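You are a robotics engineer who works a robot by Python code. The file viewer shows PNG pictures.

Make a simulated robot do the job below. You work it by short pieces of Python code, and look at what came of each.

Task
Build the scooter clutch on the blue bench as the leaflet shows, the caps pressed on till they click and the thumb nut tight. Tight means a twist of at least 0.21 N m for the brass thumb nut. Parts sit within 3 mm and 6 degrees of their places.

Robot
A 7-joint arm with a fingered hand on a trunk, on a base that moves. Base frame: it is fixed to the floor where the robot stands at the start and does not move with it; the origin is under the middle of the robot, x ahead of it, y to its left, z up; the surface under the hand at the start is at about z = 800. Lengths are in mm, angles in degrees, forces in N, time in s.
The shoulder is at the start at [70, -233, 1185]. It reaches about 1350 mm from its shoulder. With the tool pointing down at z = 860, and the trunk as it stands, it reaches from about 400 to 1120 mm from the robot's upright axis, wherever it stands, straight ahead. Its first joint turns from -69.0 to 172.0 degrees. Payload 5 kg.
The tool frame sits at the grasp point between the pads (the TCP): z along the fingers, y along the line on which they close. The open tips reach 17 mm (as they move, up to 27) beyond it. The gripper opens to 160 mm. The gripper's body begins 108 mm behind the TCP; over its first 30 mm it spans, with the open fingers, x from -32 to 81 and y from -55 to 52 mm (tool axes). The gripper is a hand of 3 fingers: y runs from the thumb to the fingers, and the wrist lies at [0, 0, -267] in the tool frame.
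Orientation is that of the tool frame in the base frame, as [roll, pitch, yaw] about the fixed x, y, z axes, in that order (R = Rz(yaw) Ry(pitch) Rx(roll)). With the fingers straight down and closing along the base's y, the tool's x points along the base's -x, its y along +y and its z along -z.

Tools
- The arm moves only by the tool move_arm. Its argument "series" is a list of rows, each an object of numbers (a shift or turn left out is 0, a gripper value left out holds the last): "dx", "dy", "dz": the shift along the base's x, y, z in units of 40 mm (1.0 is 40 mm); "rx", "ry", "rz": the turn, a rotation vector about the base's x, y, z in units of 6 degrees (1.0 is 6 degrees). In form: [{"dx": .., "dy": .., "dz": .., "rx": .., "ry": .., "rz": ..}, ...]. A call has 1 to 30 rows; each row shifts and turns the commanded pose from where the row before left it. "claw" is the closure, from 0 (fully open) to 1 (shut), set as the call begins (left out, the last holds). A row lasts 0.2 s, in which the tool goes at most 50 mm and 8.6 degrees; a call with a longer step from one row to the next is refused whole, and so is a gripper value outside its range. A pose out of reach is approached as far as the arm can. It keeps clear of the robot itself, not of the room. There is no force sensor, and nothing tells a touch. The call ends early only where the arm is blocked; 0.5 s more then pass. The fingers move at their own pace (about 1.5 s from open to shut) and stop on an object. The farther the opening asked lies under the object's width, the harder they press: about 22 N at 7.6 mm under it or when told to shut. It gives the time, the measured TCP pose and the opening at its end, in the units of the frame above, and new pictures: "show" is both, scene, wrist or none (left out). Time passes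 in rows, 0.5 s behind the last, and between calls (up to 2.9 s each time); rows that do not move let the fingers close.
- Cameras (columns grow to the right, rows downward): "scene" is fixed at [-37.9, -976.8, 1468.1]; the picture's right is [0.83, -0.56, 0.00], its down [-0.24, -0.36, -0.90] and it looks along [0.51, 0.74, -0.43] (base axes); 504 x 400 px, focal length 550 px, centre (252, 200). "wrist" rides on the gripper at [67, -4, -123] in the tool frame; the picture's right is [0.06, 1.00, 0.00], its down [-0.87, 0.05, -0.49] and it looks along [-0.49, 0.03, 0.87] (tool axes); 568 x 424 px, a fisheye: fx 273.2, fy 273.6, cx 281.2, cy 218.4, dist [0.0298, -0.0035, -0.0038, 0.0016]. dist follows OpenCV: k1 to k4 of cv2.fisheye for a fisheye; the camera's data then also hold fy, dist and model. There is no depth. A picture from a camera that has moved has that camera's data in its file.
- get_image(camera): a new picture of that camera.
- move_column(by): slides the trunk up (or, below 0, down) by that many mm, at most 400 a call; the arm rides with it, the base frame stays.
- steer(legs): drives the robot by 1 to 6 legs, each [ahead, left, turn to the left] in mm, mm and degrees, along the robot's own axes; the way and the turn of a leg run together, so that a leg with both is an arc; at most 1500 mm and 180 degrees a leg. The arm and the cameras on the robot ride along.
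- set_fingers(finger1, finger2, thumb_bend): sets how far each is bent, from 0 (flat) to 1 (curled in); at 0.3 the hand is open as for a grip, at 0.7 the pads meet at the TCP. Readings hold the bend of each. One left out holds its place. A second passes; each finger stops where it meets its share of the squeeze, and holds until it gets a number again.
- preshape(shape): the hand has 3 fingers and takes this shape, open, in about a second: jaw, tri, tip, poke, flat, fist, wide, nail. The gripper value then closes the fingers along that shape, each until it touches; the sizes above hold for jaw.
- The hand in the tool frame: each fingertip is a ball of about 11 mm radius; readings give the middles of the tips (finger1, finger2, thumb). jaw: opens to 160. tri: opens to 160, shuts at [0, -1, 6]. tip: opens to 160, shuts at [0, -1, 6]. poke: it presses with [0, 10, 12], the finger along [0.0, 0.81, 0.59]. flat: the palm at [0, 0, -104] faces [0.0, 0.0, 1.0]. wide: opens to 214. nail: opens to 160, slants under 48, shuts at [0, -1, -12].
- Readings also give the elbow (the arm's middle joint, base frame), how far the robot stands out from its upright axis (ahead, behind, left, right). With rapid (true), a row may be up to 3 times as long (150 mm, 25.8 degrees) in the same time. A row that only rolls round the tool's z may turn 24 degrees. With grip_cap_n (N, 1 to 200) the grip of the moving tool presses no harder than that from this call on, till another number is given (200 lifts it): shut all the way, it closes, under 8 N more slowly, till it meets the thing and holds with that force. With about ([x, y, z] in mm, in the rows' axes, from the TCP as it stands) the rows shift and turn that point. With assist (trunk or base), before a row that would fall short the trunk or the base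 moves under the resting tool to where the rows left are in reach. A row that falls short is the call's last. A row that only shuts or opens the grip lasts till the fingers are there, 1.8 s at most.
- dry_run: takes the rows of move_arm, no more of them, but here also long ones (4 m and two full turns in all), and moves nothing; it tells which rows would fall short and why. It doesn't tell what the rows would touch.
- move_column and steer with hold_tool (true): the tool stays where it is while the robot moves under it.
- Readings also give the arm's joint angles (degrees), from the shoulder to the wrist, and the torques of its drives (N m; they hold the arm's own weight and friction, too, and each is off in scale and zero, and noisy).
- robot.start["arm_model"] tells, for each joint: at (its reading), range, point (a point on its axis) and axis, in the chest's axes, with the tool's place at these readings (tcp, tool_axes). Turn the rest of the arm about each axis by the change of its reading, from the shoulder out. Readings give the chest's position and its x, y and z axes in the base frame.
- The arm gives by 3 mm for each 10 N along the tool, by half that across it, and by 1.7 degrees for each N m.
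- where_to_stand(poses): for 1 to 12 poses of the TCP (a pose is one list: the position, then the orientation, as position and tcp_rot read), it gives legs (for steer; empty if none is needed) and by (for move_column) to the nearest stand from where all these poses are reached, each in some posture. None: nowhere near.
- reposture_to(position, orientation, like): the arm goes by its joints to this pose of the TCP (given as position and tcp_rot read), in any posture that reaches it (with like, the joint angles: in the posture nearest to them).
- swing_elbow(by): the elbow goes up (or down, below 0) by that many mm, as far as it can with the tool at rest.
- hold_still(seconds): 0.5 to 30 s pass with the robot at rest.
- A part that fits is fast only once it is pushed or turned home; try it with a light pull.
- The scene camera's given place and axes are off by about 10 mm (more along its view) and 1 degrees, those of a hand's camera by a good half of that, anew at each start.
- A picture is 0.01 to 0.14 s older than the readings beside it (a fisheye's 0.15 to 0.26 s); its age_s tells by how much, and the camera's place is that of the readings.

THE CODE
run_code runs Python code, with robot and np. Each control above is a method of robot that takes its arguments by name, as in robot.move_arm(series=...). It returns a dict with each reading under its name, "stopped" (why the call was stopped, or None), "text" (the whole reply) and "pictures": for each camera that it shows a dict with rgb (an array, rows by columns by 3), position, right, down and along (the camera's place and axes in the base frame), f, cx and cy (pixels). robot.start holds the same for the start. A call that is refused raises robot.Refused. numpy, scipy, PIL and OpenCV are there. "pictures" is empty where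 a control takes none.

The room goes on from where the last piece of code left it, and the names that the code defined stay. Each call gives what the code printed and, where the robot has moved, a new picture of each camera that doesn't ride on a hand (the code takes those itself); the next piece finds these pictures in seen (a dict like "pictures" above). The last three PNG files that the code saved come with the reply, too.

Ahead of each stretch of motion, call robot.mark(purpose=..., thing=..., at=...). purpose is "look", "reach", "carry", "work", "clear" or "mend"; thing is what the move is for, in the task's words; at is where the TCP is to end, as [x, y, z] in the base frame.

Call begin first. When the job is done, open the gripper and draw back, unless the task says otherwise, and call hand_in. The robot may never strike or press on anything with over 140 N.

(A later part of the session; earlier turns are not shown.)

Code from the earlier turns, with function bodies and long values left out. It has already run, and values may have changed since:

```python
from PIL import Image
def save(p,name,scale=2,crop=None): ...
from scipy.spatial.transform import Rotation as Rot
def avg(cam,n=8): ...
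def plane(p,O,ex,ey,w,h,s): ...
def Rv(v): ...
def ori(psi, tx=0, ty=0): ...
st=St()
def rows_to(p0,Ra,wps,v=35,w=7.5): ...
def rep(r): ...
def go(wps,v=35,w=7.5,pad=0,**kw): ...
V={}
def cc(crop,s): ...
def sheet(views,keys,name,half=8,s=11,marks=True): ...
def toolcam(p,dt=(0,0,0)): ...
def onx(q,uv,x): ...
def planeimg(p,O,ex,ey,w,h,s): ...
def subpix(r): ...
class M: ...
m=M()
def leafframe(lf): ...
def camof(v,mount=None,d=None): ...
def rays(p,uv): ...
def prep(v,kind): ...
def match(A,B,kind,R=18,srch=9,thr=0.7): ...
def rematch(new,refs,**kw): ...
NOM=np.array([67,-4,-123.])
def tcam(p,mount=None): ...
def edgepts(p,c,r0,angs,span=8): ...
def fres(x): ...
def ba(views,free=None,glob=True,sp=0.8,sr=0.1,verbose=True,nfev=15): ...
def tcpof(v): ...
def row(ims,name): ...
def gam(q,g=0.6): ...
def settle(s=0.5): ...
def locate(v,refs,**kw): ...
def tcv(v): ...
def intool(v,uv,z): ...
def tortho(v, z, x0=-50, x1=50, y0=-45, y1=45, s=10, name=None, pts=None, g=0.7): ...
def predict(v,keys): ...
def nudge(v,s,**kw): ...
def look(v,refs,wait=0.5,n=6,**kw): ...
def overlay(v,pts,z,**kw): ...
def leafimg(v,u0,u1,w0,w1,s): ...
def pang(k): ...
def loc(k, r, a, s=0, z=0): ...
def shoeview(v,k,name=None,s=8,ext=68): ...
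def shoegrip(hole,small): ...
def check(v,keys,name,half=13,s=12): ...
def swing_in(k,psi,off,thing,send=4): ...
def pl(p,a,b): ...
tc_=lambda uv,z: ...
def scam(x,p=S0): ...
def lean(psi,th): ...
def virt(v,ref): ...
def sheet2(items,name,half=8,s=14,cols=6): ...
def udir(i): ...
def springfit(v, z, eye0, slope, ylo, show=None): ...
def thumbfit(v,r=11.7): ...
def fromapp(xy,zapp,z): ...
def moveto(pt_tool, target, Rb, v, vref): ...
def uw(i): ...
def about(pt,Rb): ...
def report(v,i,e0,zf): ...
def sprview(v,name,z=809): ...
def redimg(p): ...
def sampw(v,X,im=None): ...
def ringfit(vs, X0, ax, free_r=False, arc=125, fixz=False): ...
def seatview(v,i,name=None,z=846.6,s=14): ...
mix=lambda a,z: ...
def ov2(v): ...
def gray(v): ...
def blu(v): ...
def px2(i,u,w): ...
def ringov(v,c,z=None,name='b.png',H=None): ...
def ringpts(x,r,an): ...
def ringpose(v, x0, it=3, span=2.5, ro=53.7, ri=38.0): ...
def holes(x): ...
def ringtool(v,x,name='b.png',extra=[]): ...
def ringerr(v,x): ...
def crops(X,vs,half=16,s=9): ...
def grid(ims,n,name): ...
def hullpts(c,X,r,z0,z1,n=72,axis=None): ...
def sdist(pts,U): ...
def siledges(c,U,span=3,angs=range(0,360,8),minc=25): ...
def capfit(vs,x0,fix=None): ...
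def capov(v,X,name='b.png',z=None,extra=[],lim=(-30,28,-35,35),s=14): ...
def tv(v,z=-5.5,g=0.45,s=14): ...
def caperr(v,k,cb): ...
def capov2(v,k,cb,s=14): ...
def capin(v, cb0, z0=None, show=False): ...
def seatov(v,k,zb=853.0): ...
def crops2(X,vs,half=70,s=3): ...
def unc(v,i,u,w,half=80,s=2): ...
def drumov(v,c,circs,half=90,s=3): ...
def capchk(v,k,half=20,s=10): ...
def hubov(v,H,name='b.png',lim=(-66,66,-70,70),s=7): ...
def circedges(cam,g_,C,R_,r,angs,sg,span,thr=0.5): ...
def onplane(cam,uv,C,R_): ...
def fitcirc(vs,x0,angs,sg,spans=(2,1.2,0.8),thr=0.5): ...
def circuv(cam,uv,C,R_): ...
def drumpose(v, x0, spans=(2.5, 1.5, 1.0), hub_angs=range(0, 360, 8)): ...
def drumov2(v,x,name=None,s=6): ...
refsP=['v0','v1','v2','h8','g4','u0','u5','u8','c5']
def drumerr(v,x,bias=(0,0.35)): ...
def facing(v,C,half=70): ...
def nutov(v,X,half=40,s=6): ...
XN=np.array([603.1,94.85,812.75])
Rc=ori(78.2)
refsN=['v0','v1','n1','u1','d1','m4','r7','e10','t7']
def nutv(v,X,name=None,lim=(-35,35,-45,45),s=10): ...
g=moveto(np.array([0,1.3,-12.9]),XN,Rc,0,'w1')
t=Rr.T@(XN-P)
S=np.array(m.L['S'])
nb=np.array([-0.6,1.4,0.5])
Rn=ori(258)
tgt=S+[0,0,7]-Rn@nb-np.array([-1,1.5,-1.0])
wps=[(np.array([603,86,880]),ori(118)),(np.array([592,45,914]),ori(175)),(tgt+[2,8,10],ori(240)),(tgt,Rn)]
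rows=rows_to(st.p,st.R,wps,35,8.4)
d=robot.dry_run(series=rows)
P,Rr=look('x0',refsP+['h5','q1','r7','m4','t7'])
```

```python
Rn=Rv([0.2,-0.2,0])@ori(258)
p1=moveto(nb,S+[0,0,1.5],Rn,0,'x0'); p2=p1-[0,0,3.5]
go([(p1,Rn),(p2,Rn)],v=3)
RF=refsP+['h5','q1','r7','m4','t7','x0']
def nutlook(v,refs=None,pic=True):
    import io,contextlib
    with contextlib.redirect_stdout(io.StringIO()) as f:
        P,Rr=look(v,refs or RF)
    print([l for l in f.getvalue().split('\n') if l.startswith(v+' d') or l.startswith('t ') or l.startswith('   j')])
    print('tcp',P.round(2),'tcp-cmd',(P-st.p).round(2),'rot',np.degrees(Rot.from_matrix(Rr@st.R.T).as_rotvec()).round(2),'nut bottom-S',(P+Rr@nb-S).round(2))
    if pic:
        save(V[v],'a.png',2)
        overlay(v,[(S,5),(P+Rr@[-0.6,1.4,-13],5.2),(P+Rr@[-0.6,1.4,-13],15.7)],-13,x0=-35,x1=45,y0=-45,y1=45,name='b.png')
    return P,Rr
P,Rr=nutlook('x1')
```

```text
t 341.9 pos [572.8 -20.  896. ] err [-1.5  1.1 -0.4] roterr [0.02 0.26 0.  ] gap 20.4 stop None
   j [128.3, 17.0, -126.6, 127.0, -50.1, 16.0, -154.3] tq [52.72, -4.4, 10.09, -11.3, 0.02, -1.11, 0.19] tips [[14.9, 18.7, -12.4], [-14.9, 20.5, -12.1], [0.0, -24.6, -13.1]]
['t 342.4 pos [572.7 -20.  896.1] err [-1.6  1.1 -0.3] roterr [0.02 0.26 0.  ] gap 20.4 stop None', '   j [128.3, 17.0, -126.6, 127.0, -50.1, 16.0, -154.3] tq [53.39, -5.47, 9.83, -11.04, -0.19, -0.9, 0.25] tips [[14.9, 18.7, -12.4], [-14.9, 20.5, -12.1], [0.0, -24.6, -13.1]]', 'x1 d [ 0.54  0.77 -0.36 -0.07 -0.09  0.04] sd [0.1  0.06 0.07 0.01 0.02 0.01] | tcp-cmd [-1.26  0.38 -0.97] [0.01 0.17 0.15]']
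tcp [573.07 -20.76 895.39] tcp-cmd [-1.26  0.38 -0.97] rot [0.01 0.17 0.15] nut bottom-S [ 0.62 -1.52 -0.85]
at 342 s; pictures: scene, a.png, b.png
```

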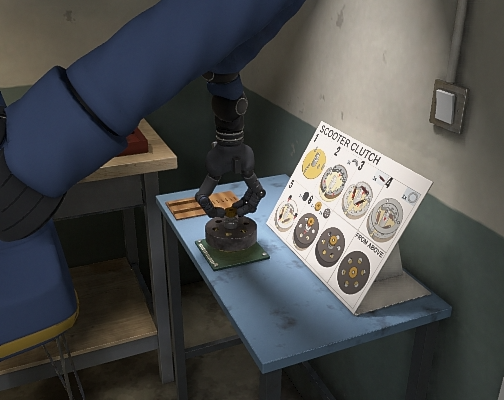

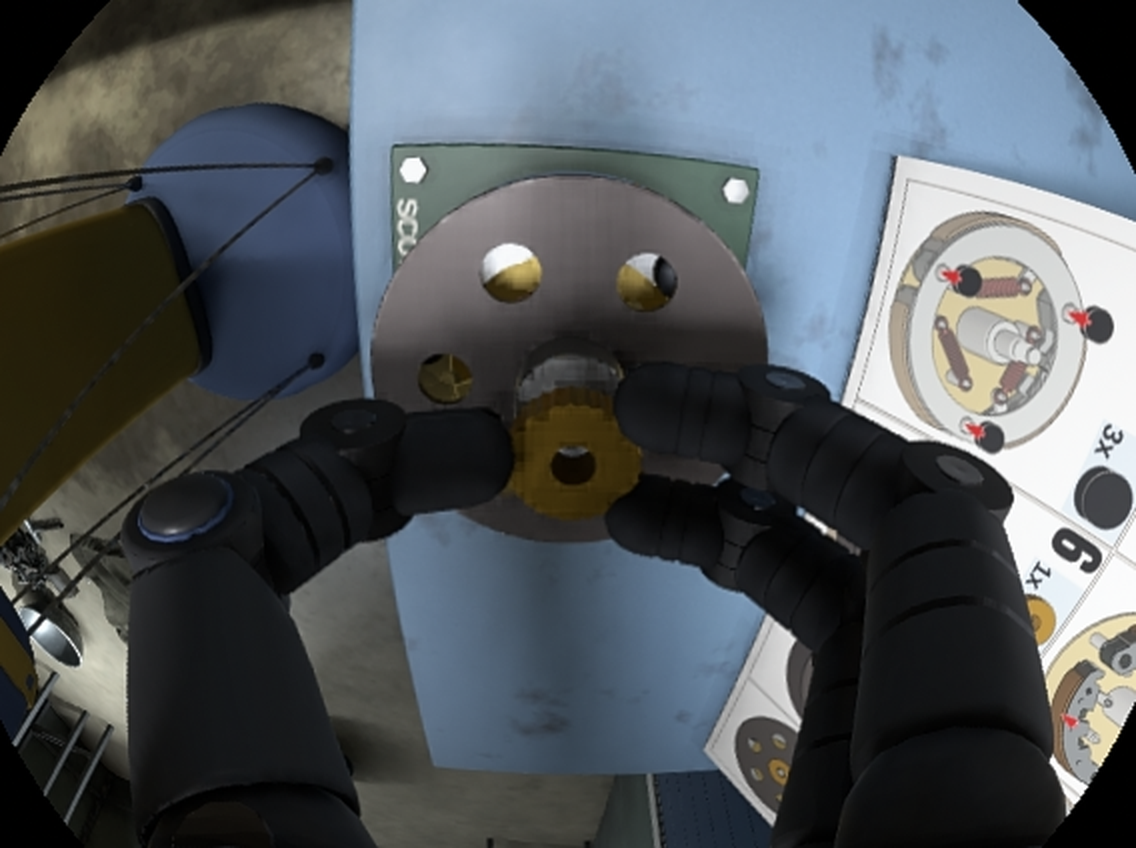

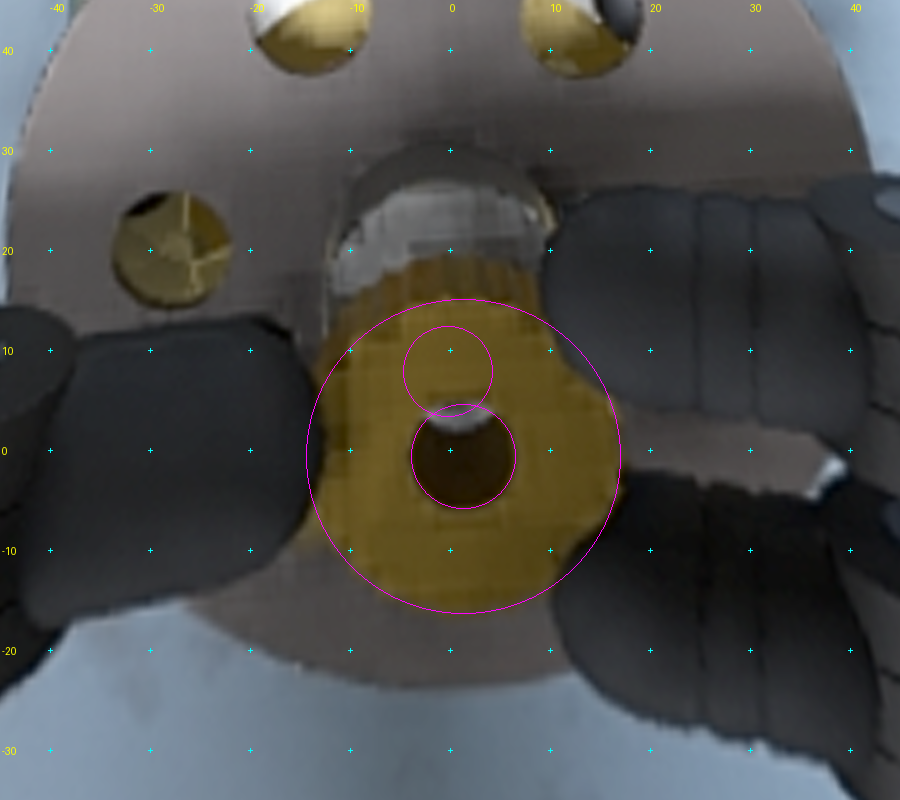

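```python
p1=st.p+[-0.55,1.3,0]; p2=p1+[0,0,-2.5]
go([(p1,st.R),(p2,st.R)],v=1.5)
P,Rr=nutlook('x2')
```

```text
t 343.2 pos [572.9 -18.1 894.4] err [-0.9  1.7  0.5] roterr [0.04 0.35 0.  ] gap 20.5 stop None
   j [128.4, 16.5, -127.0, 126.9, -49.5, 16.0, -154.1] tq [53.32, -3.36, 12.67, -12.57, 0.05, -1.44, 0.11] tips [[14.9, 18.7, -12.4], [-14.9, 20.5, -12.1], [0.0, -24.6, -13.1]]
['t 343.7 pos [572.9 -18.1 894.4] err [-0.9  1.7  0.5] roterr [0.02 0.26 0.  ] gap 20.5 stop None', '   j [128.4, 16.5, -127.0, 126.9, -49.5, 16.0, -154.1] tq [53.22, -4.15, 11.07, -11.18, -0.03, -1.62, 0.22] tips [[14.9, 18.7, -12.4], [-14.9, 20.5, -12.1], [0.0, -24.6, -13.1]]', 'x2 d [-1.21  0.56  0.18 -0.12  0.04  0.09] sd [0.11 0.06 0.07 0.01 0.02 0.01] | tcp-cmd [-0.49  0.9  -0.65] [0.03 0.18 0.15]']
tcp [573.29 -18.94 893.21] tcp-cmd [-0.49  0.9  -0.65] rot [0.03 0.18 0.15] nut bottom-S [ 0.85  0.3  -3.03]
at 344 s; pictures: scene, a.png, b.png
```

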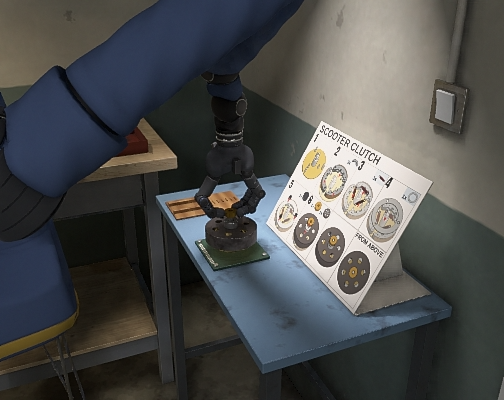

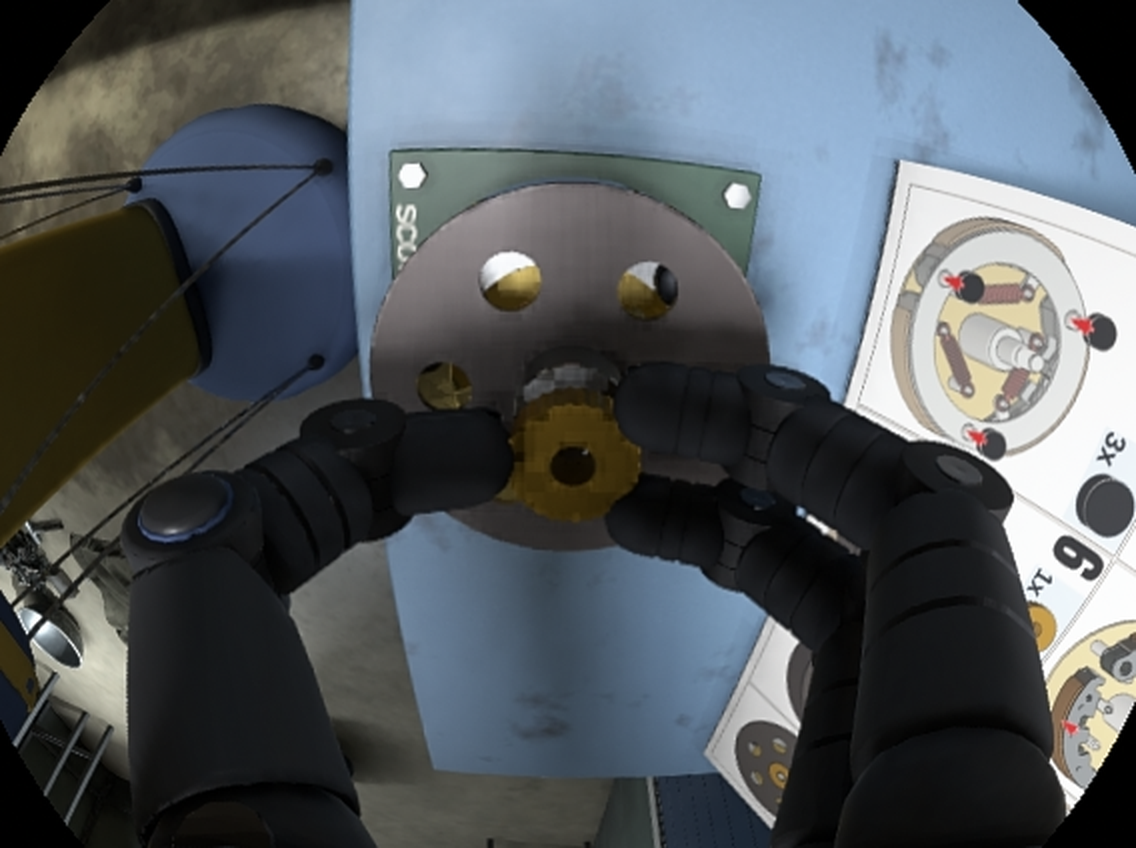

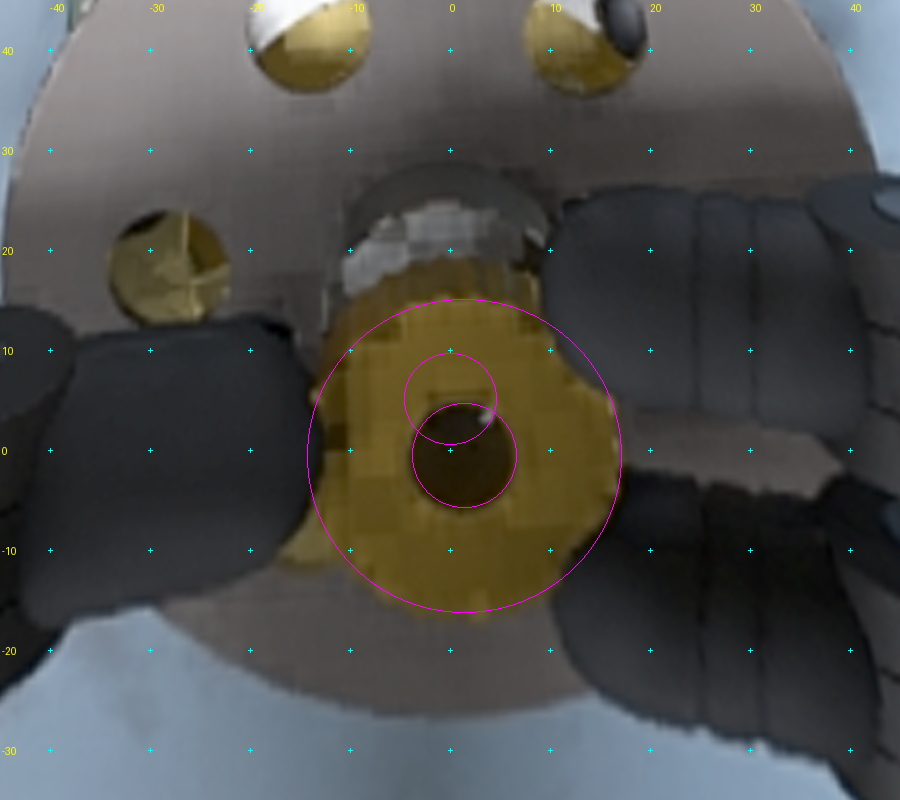

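```python
ims=[tortho(v,-13,x0=-22,x1=32,y0=-22,y1=24,s=10,g=0.55,pts=[(-0.6,1.4,5.2)]) for v in ['x0','x1','x2']]
row(ims,'a.png')
def borec(v,z=-13):
    q=tcv(v); a=plane(q,[10,-10,z],[0,1,0],[-1,0,0],22,22,10).astype(float)
    g=a[...,0]-a[...,2]
    from scipy.ndimage import gaussian_filter,map_coordinates
    g=gaussian_filter(g,2); pts=[]
    c=np.array([106.,114.])
    for th in np.radians(np.arange(0,360,10)):
        rs=np.arange(35,70,0.5); d=np.array([np.cos(th),np.sin(th)])
        pr=map_coordinates(g,(c[:,None]+d[:,None]*rs),order=1); k=np.argmax(np.gradient(pr)); u=c+d*rs[k]
        pts.append([10-u[0]/10,-10+u[1]/10])
    pts=np.array(pts); A=np.c_[2*pts,np.ones(len(pts))]; s=np.linalg.lstsq(A,(pts**2).sum(1),rcond=None)[0]
    return s[:2].round(2),np.sqrt(s[2]+s[0]**2+s[1]**2).round(2)
for v in ['w4','x0','x1','x2']: print(v,borec(v))
```

```text
w4 (array([0.13, 0.06]), np.float64(4.85))
x0 (array([-0.26,  1.  ]), np.float64(5.29))
x1 (array([-0.44,  1.23]), np.float64(5.23))
x2 (array([-0.61,  1.1 ]), np.float64(5.25))
at 344 s; pictures: a.png
```

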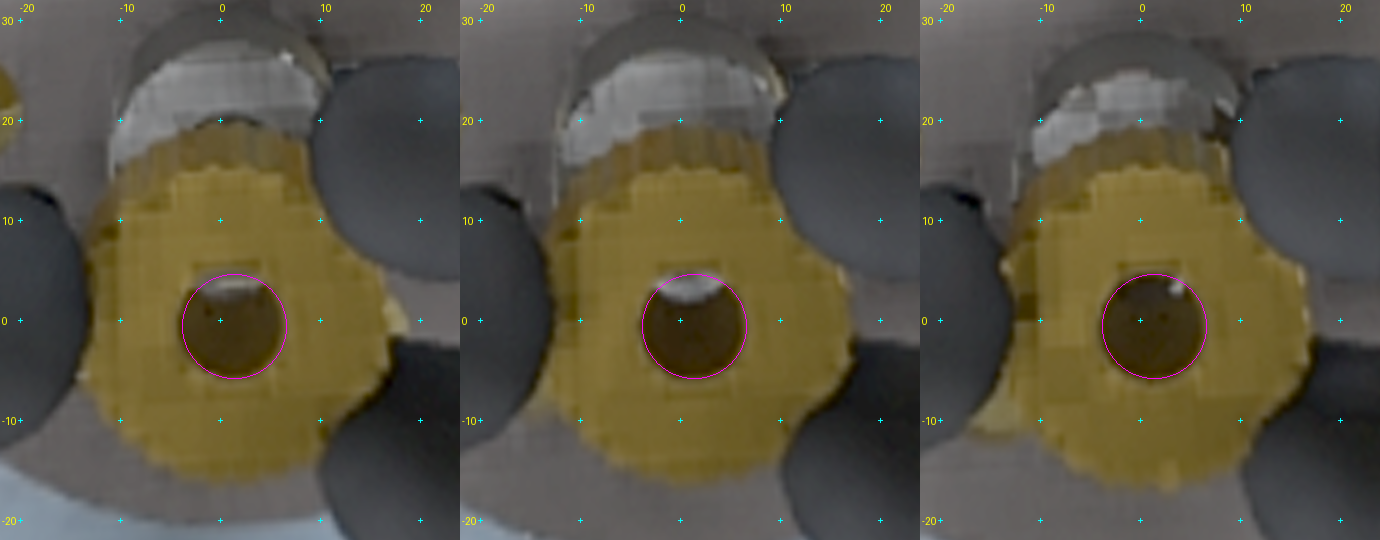

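```python
go([(st.p+[-0.6,0,-4],st.R)],v=2)
P,Rr=nutlook('x3'); print(borec('x3'))
```

```text
t 344.8 pos [571.5 -19.5 889. ] err [-1.7  0.3 -0.9] roterr [0.02 0.26 0.  ] gap 20.5 stop None
   j [128.0, 16.5, -127.1, 127.1, -49.5, 15.3, -153.9] tq [51.77, -6.36, 13.19, -8.49, 0.78, 0.35, 0.21] tips [[14.9, 18.7, -12.4], [-14.9, 20.5, -12.1], [0.3, -24.5, -12.8]]
['t 345.3 pos [571.4 -19.4 889. ] err [-1.8  0.4 -0.9] roterr [0.02 0.26 0.  ] gap 20.5 stop None', '   j [128.0, 16.5, -127.1, 127.1, -49.5, 15.3, -153.9] tq [50.13, -5.88, 13.71, -8.54, 0.71, 0.55, 0.24] tips [[14.9, 18.7, -12.4], [-14.9, 20.5, -12.1], [0.3, -24.5, -12.8]]', 'x3 d [-0.83  0.97  0.34 -0.05  0.    0.09] sd [0.09 0.06 0.07 0.01 0.02 0.01] | tcp-cmd [-1.35  0.44 -1.71] [0.04 0.18 0.11]']
tcp [571.83 -19.4  888.15] tcp-cmd [-1.35  0.44 -1.71] rot [0.04 0.18 0.11] nut bottom-S [-0.62 -0.15 -8.09]
(array([-0.98,  2.34]), np.float64(5.24))
at 345 s; pictures: scene, a.png, b.png
```

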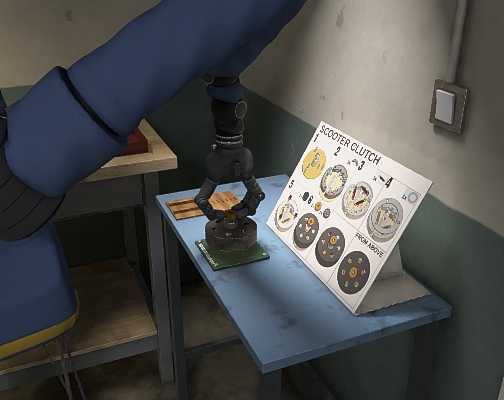

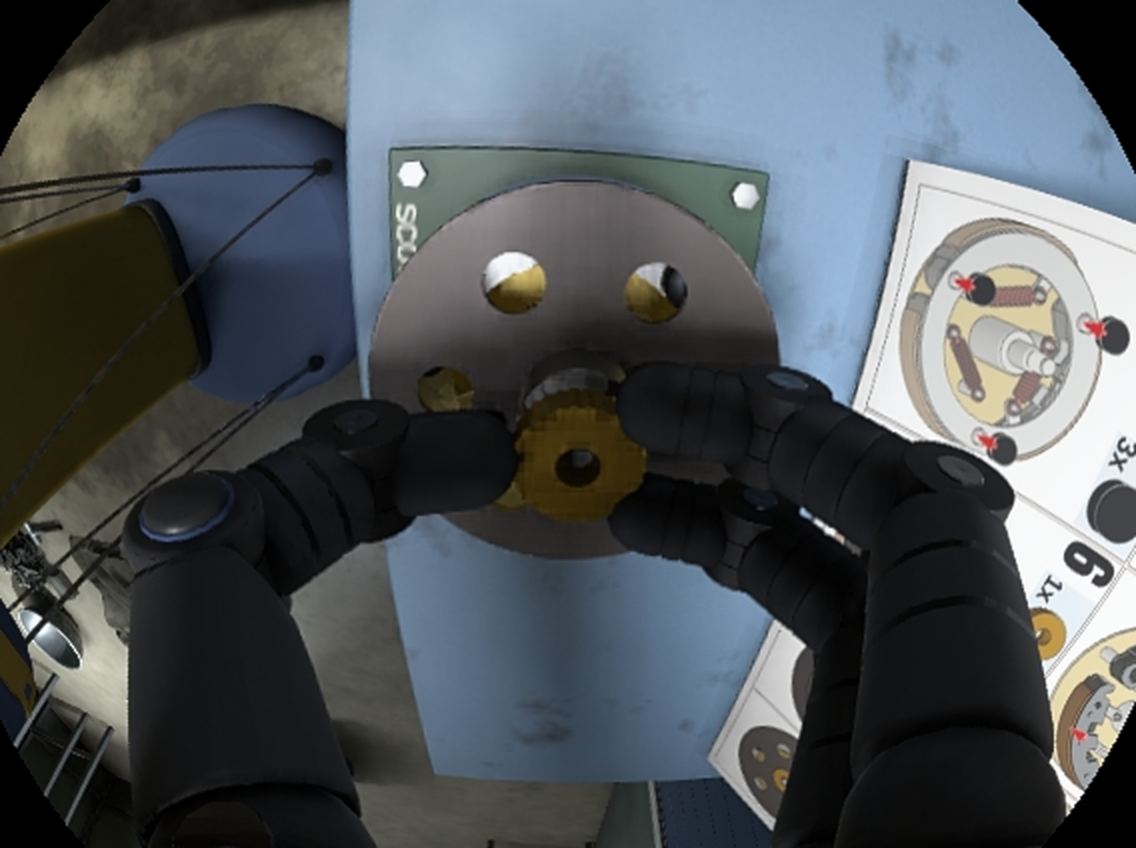

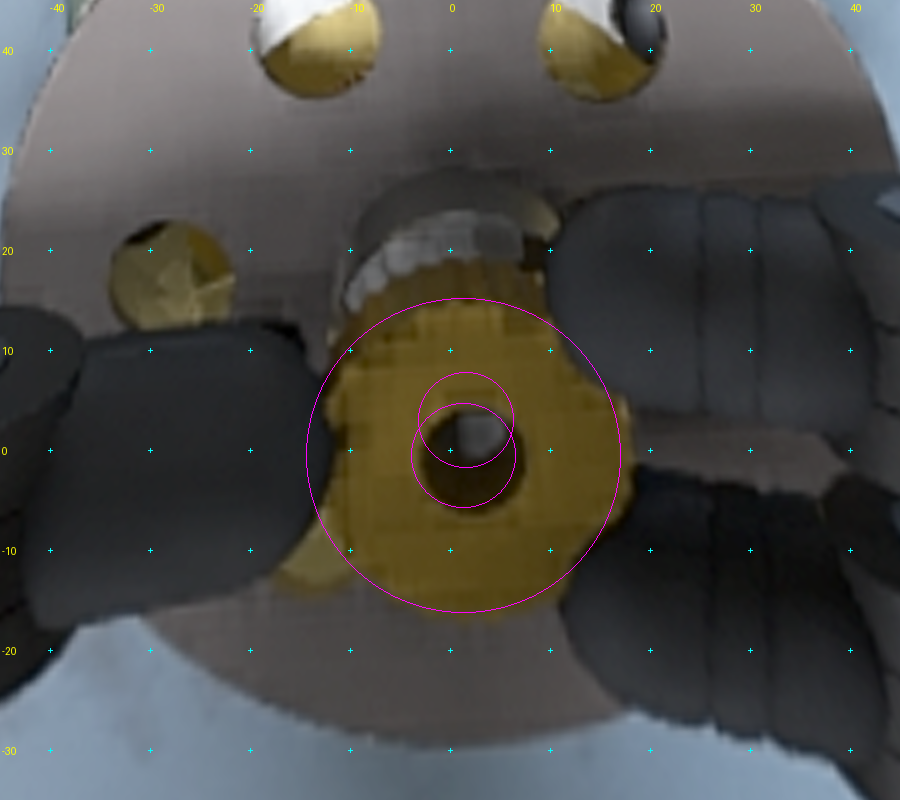

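```python
go([(st.p+[0.7,-0.1,-4],st.R)],v=2)
P,Rr=nutlook('x4'); print(borec('x4'))
```

```text
t 346.0 pos [573.4 -18.5 888.1] err [-0.5  1.4  2.2] roterr [ 0.21  0.21 -0.1 ] gap 21.0 stop None
   j [127.8, 16.4, -127.1, 127.0, -49.5, 15.2, -153.9] tq [49.5, -7.92, 11.68, -8.71, 1.02, -0.63, 0.29] tips [[15.3, 19.4, -12.9], [-14.9, 20.5, -12.1], [0.2, -23.9, -13.2]]
['t 346.5 pos [573.4 -18.5 888. ] err [-0.5  1.4  2.1] roterr [ 0.21  0.21 -0.1 ] gap 21.0 stop None', '   j [127.8, 16.4, -127.1, 127.0, -49.5, 15.2, -153.9] tq [49.38, -7.79, 10.3, -8.95, 1.15, -0.75, 0.13] tips [[15.3, 19.4, -12.9], [-14.9, 20.5, -12.1], [0.2, -23.9, -13.2]]', 'x4 d [-0.94 -0.83 -0.68 -0.04 -0.07  0.12] sd [0.1  0.06 0.08 0.01 0.02 0.01] | tcp-cmd [-1.69  0.76  0.86] [0.04 0.12 0.07]']
tcp [572.19 -19.18 886.72] tcp-cmd [-1.69  0.76  0.86] rot [0.04 0.12 0.07] nut bottom-S [-0.26  0.06 -9.52]
(array([-2.11,  2.19]), np.float64(5.28))
at 347 s; pictures: scene, a.png, b.png
```

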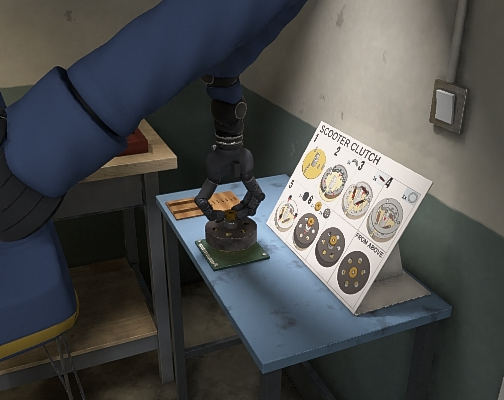

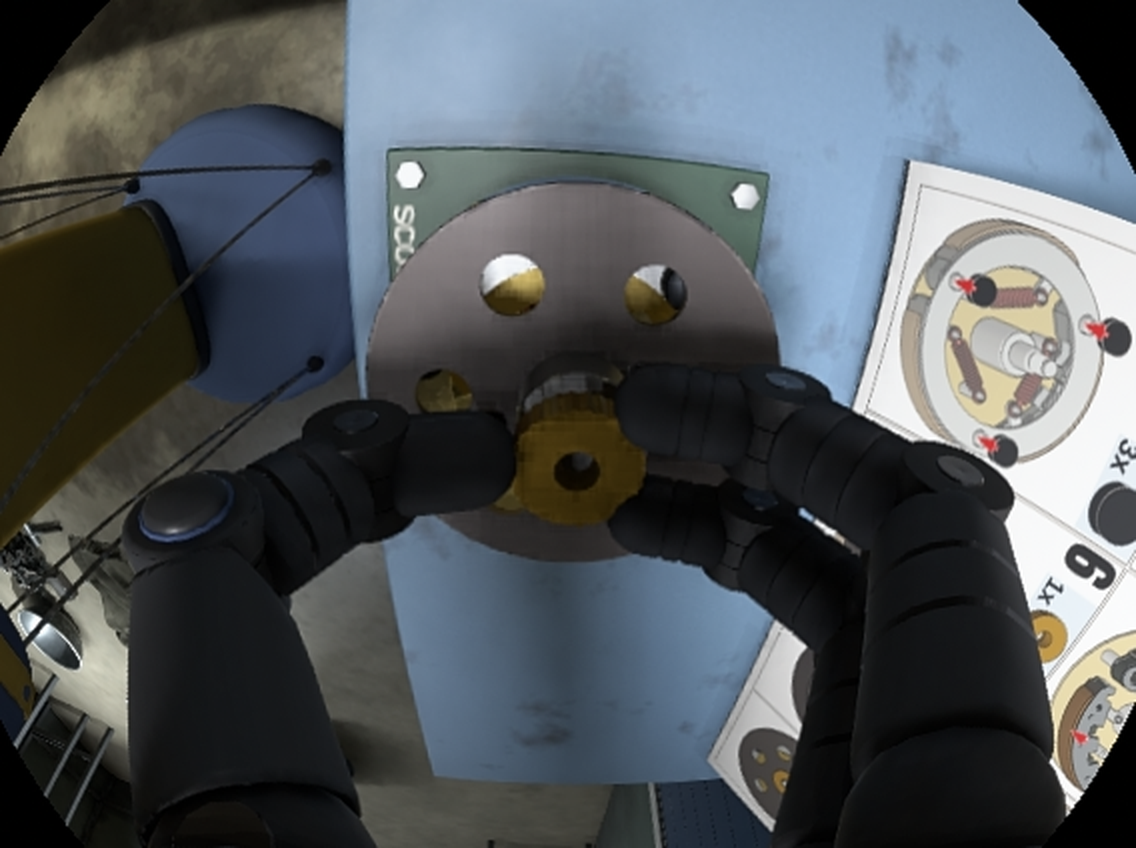

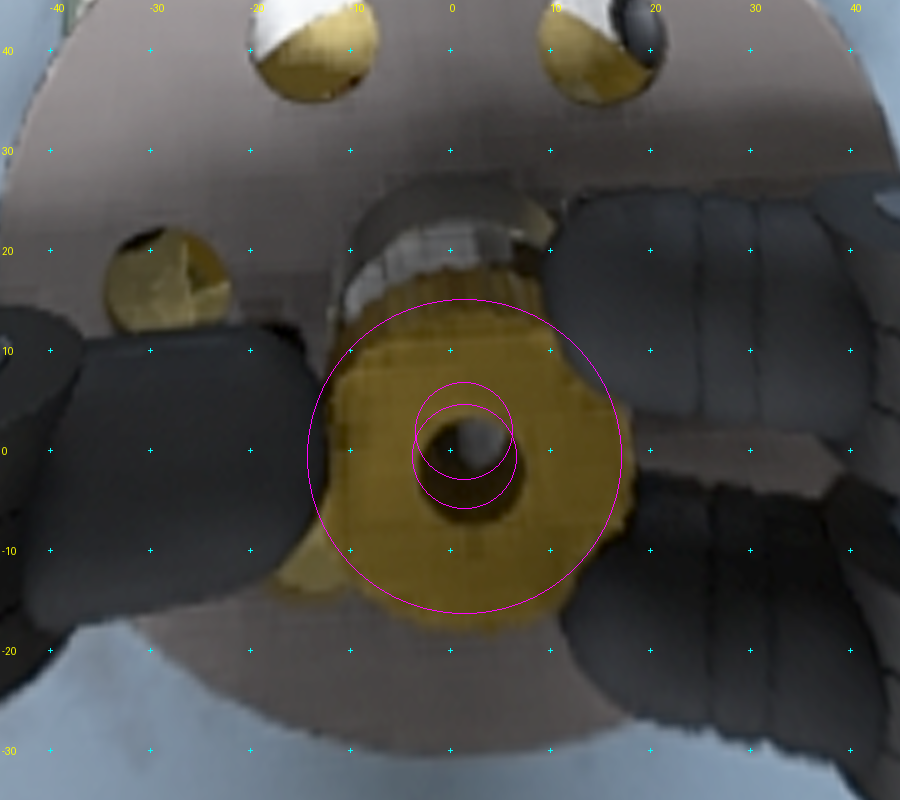

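```python
def nutz(v):
    # height of the nut's top: where the ray through the bore's centre meets the shaft axis
    P,Rr=tcpof(v); c=NOM+m.mount[:3]; b,_=borec(v); C=P+Rr@c; d=Rr@(np.r_[b,-13]-c)
    k=((S-C)[:2]@d[:2])/(d[:2]@d[:2]); X=C+k*d
    return b,(X-S).round(2),(Rr.T@(S-P)).round(2)
for v in ['x2','x3','x4']: print(v,nutz(v))
na=np.array([-0.5,1.3,-6.0])
st.ax=st.p+st.R@na+np.array([0.4,0,0]); st.psi=258.0
def turn(psi1,dz,step=8.4,shift=(0,0),**kw):
    n=int(np.ceil(abs(psi1-st.psi)/step)); a0=st.ax.copy(); a1=a0+[shift[0],shift[1],dz]; wps=[]
    for i in range(1,n+1):
        f=i/n; Rb=ori(st.psi+(psi1-st.psi)*f); wps.append((a0+(a1-a0)*f-Rb@na,Rb))
    r=go(wps,v=35,w=8.55,**kw); st.ax=a1; st.psi=psi1; return r
robot.mark(purpose='work',thing='thumb nut',at=[573.5,-20.5,884])
turn(168,0,step=8.2,claw=1,grip_cap_n=14)
P,Rr=nutlook('x5'); print(nutz('x5'))
```

```text
x2 (array([-0.61,  1.1 ]), array([ 0.51, -0.05,  9.91]), array([-1.06,  0.63, -2.53]))
x3 (array([-0.98,  2.34]), array([ 0.28, -0.03,  6.59]), array([-0.29,  1.97, -7.59]))
x4 (array([-2.11,  2.19]), array([ 0.33, -0.03,  6.46]), array([-0.56,  1.67, -9.02]))
t 349.1 pos [574.5 -19.4 887.2] err [-1.7  0.2  1.3] roterr [0.53 0.09 0.3 ] gap 20.2 stop None
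   j [123.3, 19.4, -121.6, 126.5, -56.2, 14.2, -65.6] tq [52.45, -6.05, 12.07, -9.23, 0.64, -0.94, 0.01] tips [[15.3, 17.9, -13.2], [-14.9, 20.5, -12.1], [0.2, -23.9, -13.2]]
['t 349.6 pos [574.4 -19.5 887.2] err [-1.8  0.1  1.3] roterr [0.53 0.09 0.3 ] gap 20.3 stop None', '   j [123.3, 19.4, -121.6, 126.5, -56.2, 14.2, -65.6] tq [52.07, -5.25, 11.84, -10.06, 0.46, -1.09, 0.26] tips [[15.3, 17.9, -13.2], [-14.9, 20.5, -12.1], [-0.3, -23.8, -13.4]]', 'x5 d [-0.43  1.35 -0.88  0.06  0.03 -0.01] sd [0.16 0.11 0.05 0.03 0.04 0.01] | tcp-cmd [-1.39  0.94  0.93] [0.46 0.17 0.28]']
tcp [574.8  -18.61 886.79] tcp-cmd [-1.39  0.94  0.93] rot [0.46 0.17 0.28] nut bottom-S [ 0.23  0.26 -9.45]
(array([-2.15,  1.97]), array([-0.02, -0.23,  6.08]), array([-0.82,  1.63, -8.95]))
at 350 s; pictures: scene, a.png, b.png
```

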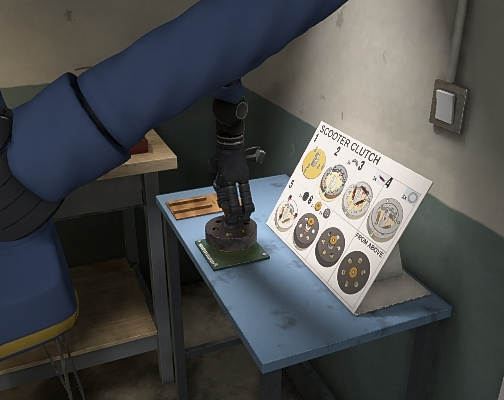

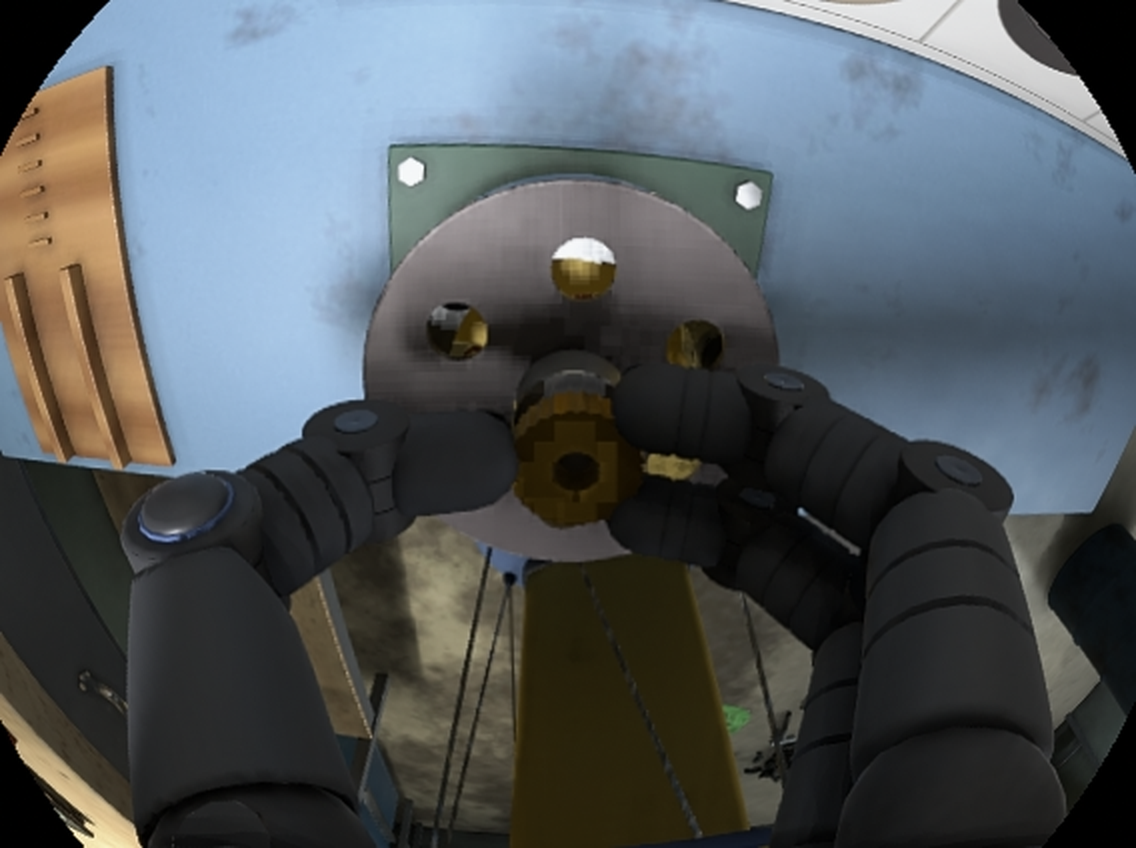

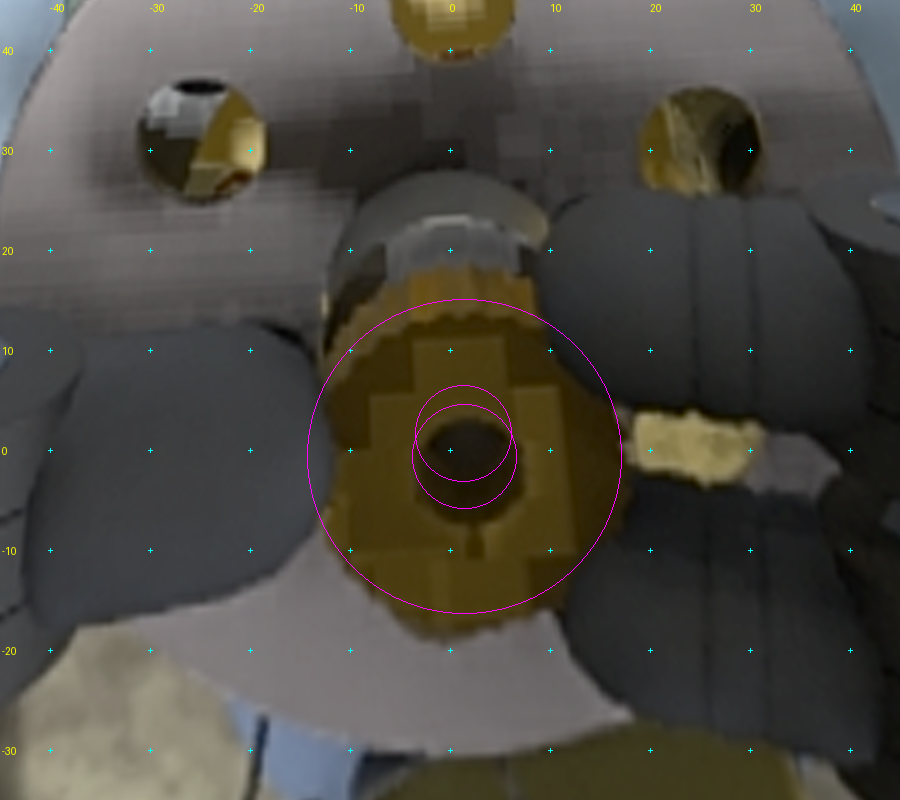

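```python
RF2=RF+['x4','x5']
turn(68,-0.5,step=8.4)
P,Rr=nutlook('x6',RF2); print(nutz('x6'))
```

```text
t 352.3 pos [574.4 -20.4 887. ] err [-2.   1.3  1.6] roterr [ 0.04 -0.45  0.4 ] gap 20.3 stop None
   j [119.3, 21.4, -116.5, 126.6, -62.2, 12.7, 33.8] tq [53.79, -8.97, 13.06, -10.85, 0.63, -1.8, 0.14] tips [[15.3, 17.9, -13.2], [-14.9, 20.5, -12.1], [-0.3, -23.8, -13.4]]
['t 352.8 pos [574.4 -20.3 887. ] err [-2.   1.4  1.6] roterr [ 0.04 -0.45  0.4 ] gap 20.3 stop None', '   j [119.3, 21.4, -116.4, 126.6, -62.2, 12.7, 33.8] tq [54.11, -8.34, 13.66, -10.52, 0.69, -1.68, 0.22] tips [[15.3, 17.9, -13.2], [-14.9, 20.5, -12.1], [-0.3, -23.8, -13.4]]', 'x6 d [-0.37 -0.65 -1.21 -0.14  0.01  0.1 ] sd [0.16 0.06 0.08 0.02 0.04 0.01] | tcp-cmd [-1.37  0.39  0.69] [ 0.2  -0.38  0.4 ]']
tcp [575.07 -21.28 886.05] tcp-cmd [-1.37  0.39  0.69] rot [ 0.2  -0.38  0.4 ] nut bottom-S [  0.3   -0.09 -10.19]
(array([-2.09,  1.96]), array([-0.16,  0.04,  5.53]), array([-0.63,  1.66, -9.69]))
at 353 s; pictures: scene, a.png, b.png
```

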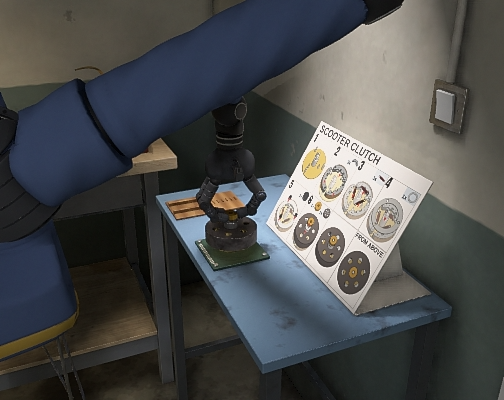

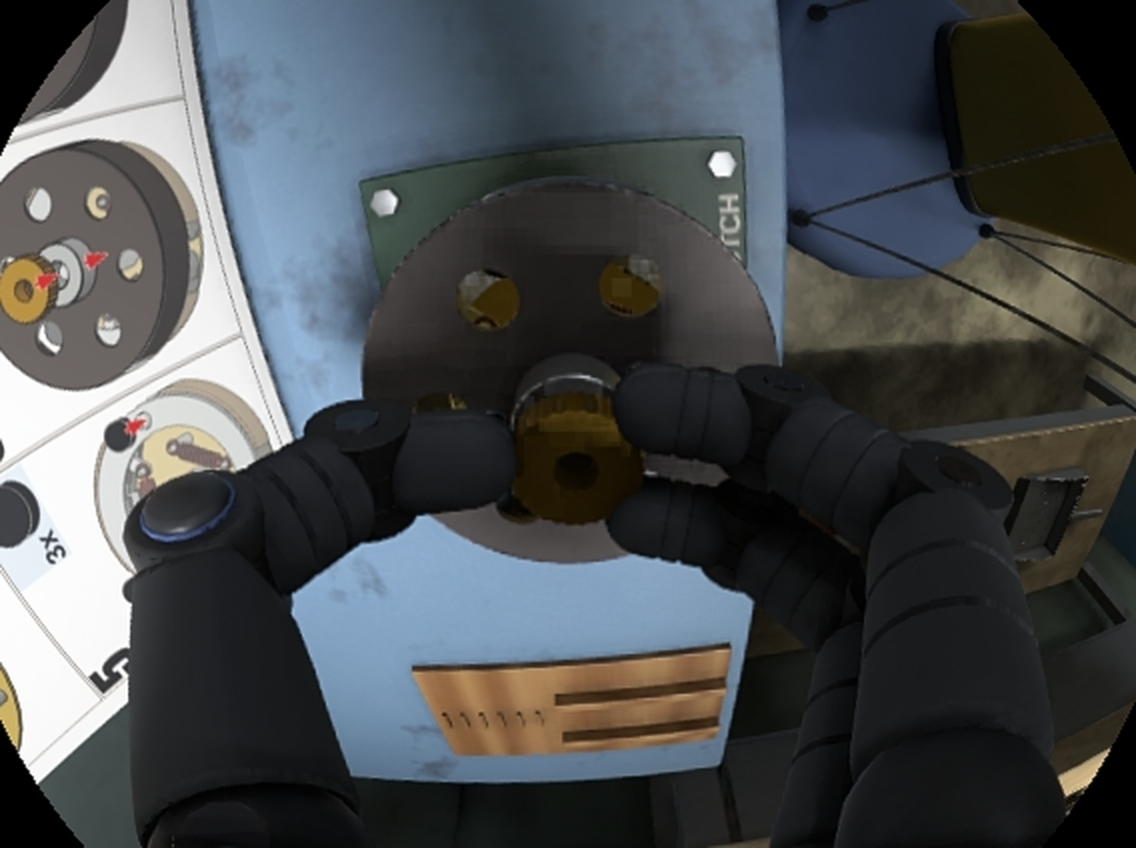

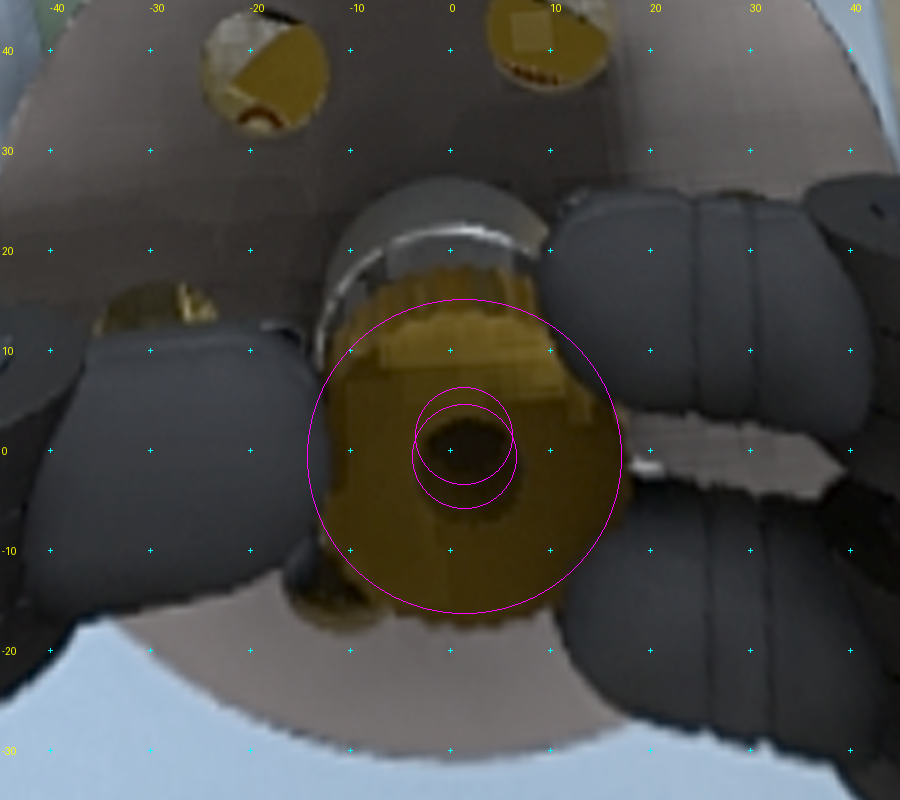

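```python
import os
print([f for f in os.listdir('.') if f.endswith('.png')])
p=avg('scene',10)
im=Image.fromarray(np.clip(p['rgb'],0,255).astype(np.uint8)).crop((260,115,440,320)).resize((1080,1230),Image.LANCZOS); im.save('a.png')
im=Image.fromarray(np.clip(V['x6']['rgb'],0,255).astype(np.uint8)).crop((0,30,160,360)).resize((640,1320),Image.LANCZOS).rotate(-90,expand=True); im.save('b.png')
```

```text
['l1.png', 'w2.png', 'leaf.png', 'a.png', 'c.png', 's.png', 'w.png', 'o1.png', 'w1.png', 'b.png']
at 353 s; pictures: a.png, b.png
```

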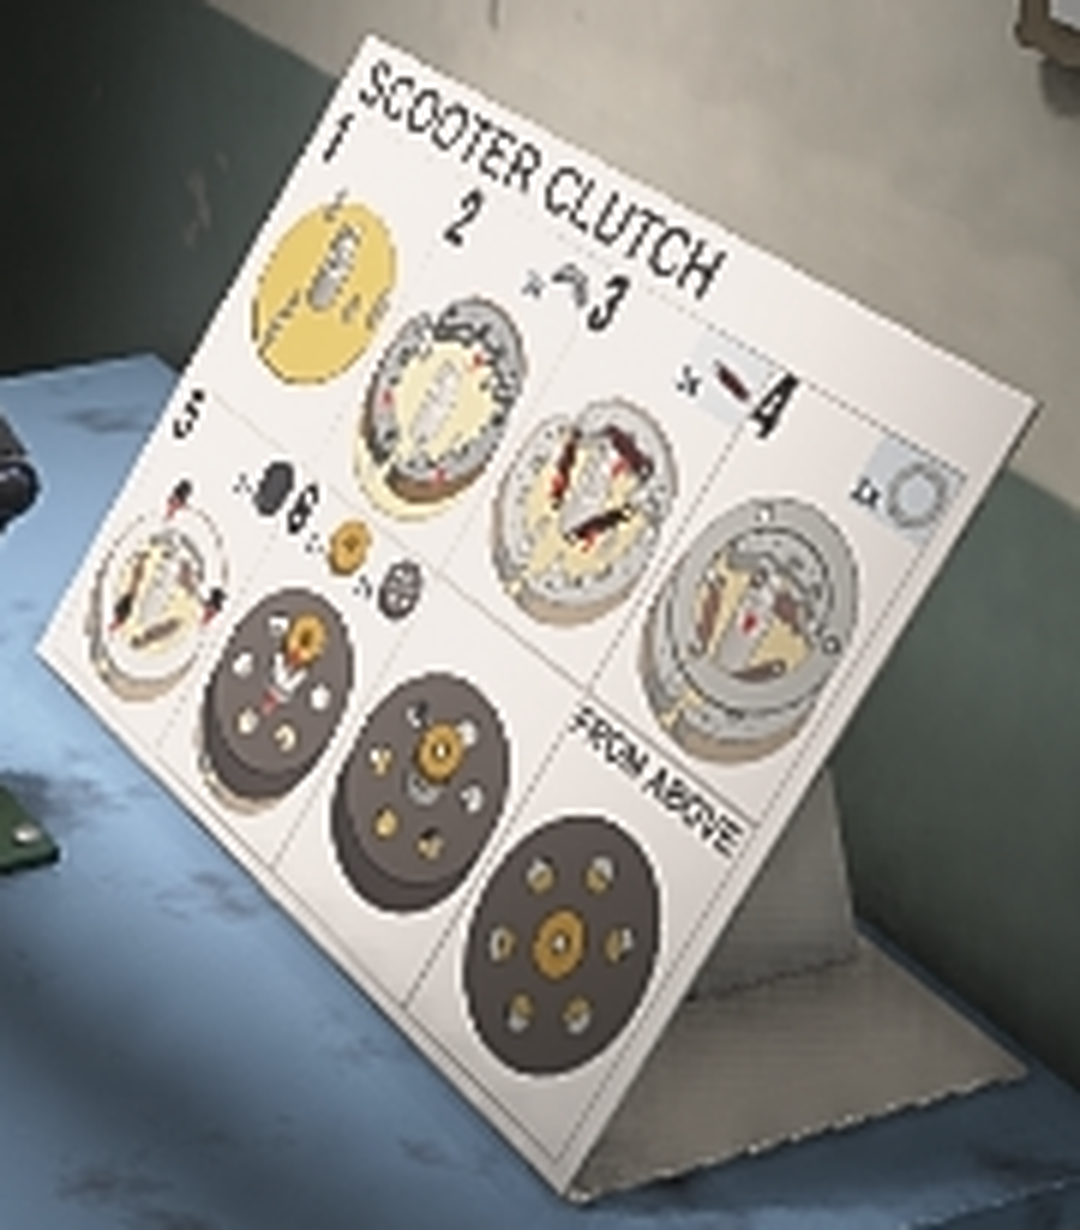

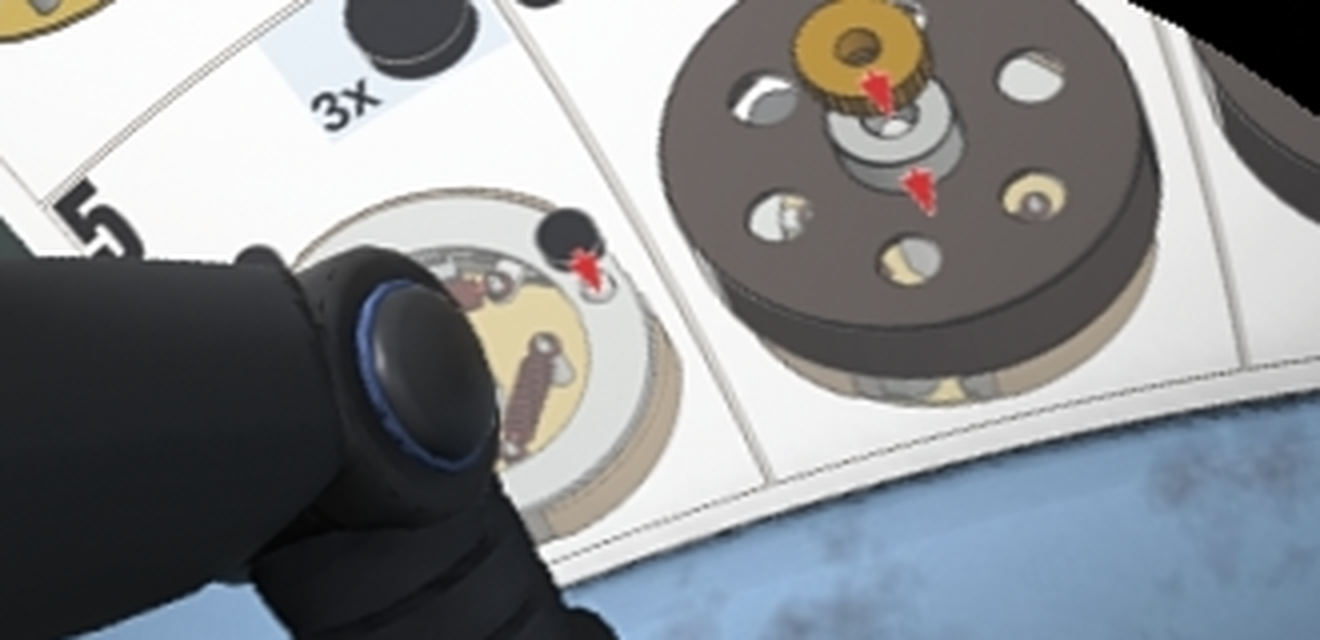

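```python
RF2=RF2+['x6']
turn(-58,-0.6,step=8.4)
P,Rr=nutlook('x7',RF2); print(nutz('x7'))
```

```text
t 356.2 pos [573.  -19.6 887.2] err [-1.1  1.4  2.4] roterr [ 0.  -0.   0.3] gap 19.1 stop None
   j [114.3, 23.1, -110.1, 126.2, -69.0, 11.9, 159.1] tq [55.26, -6.5, 12.61, -8.77, -0.26, -1.37, 0.43] tips [[15.7, 17.9, -11.7], [-14.9, 20.5, -12.1], [-0.3, -23.8, -13.4]]
['t 356.7 pos [573.  -19.6 887.2] err [-1.1  1.4  2.4] roterr [ 0.  -0.   0.3] gap 19.1 stop None', '   j [114.3, 23.1, -110.1, 126.2, -69.0, 11.9, 159.1] tq [54.33, -7.26, 12.42, -9.16, 0.17, -1.35, 0.34] tips [[15.7, 17.9, -11.7], [-14.9, 20.5, -12.1], [-0.3, -23.8, -13.4]]', 'x7 d [ 0.9   1.44 -2.14 -0.06  0.01  0.05] sd [0.09 0.06 0.08 0.01 0.02 0.01] | tcp-cmd [-1.44  0.66  0.98] [-0.04 -0.06  0.32]']
tcp [572.62 -20.33 885.74] tcp-cmd [-1.44  0.66  0.98] rot [-0.04 -0.06  0.32] nut bottom-S [  0.43   0.03 -10.49]
(array([-2.15,  1.53]), array([0.25, 0.2 , 5.72]), array([-0.41,  1.03, -9.99]))
at 357 s; pictures: scene, a.png, b.png
```

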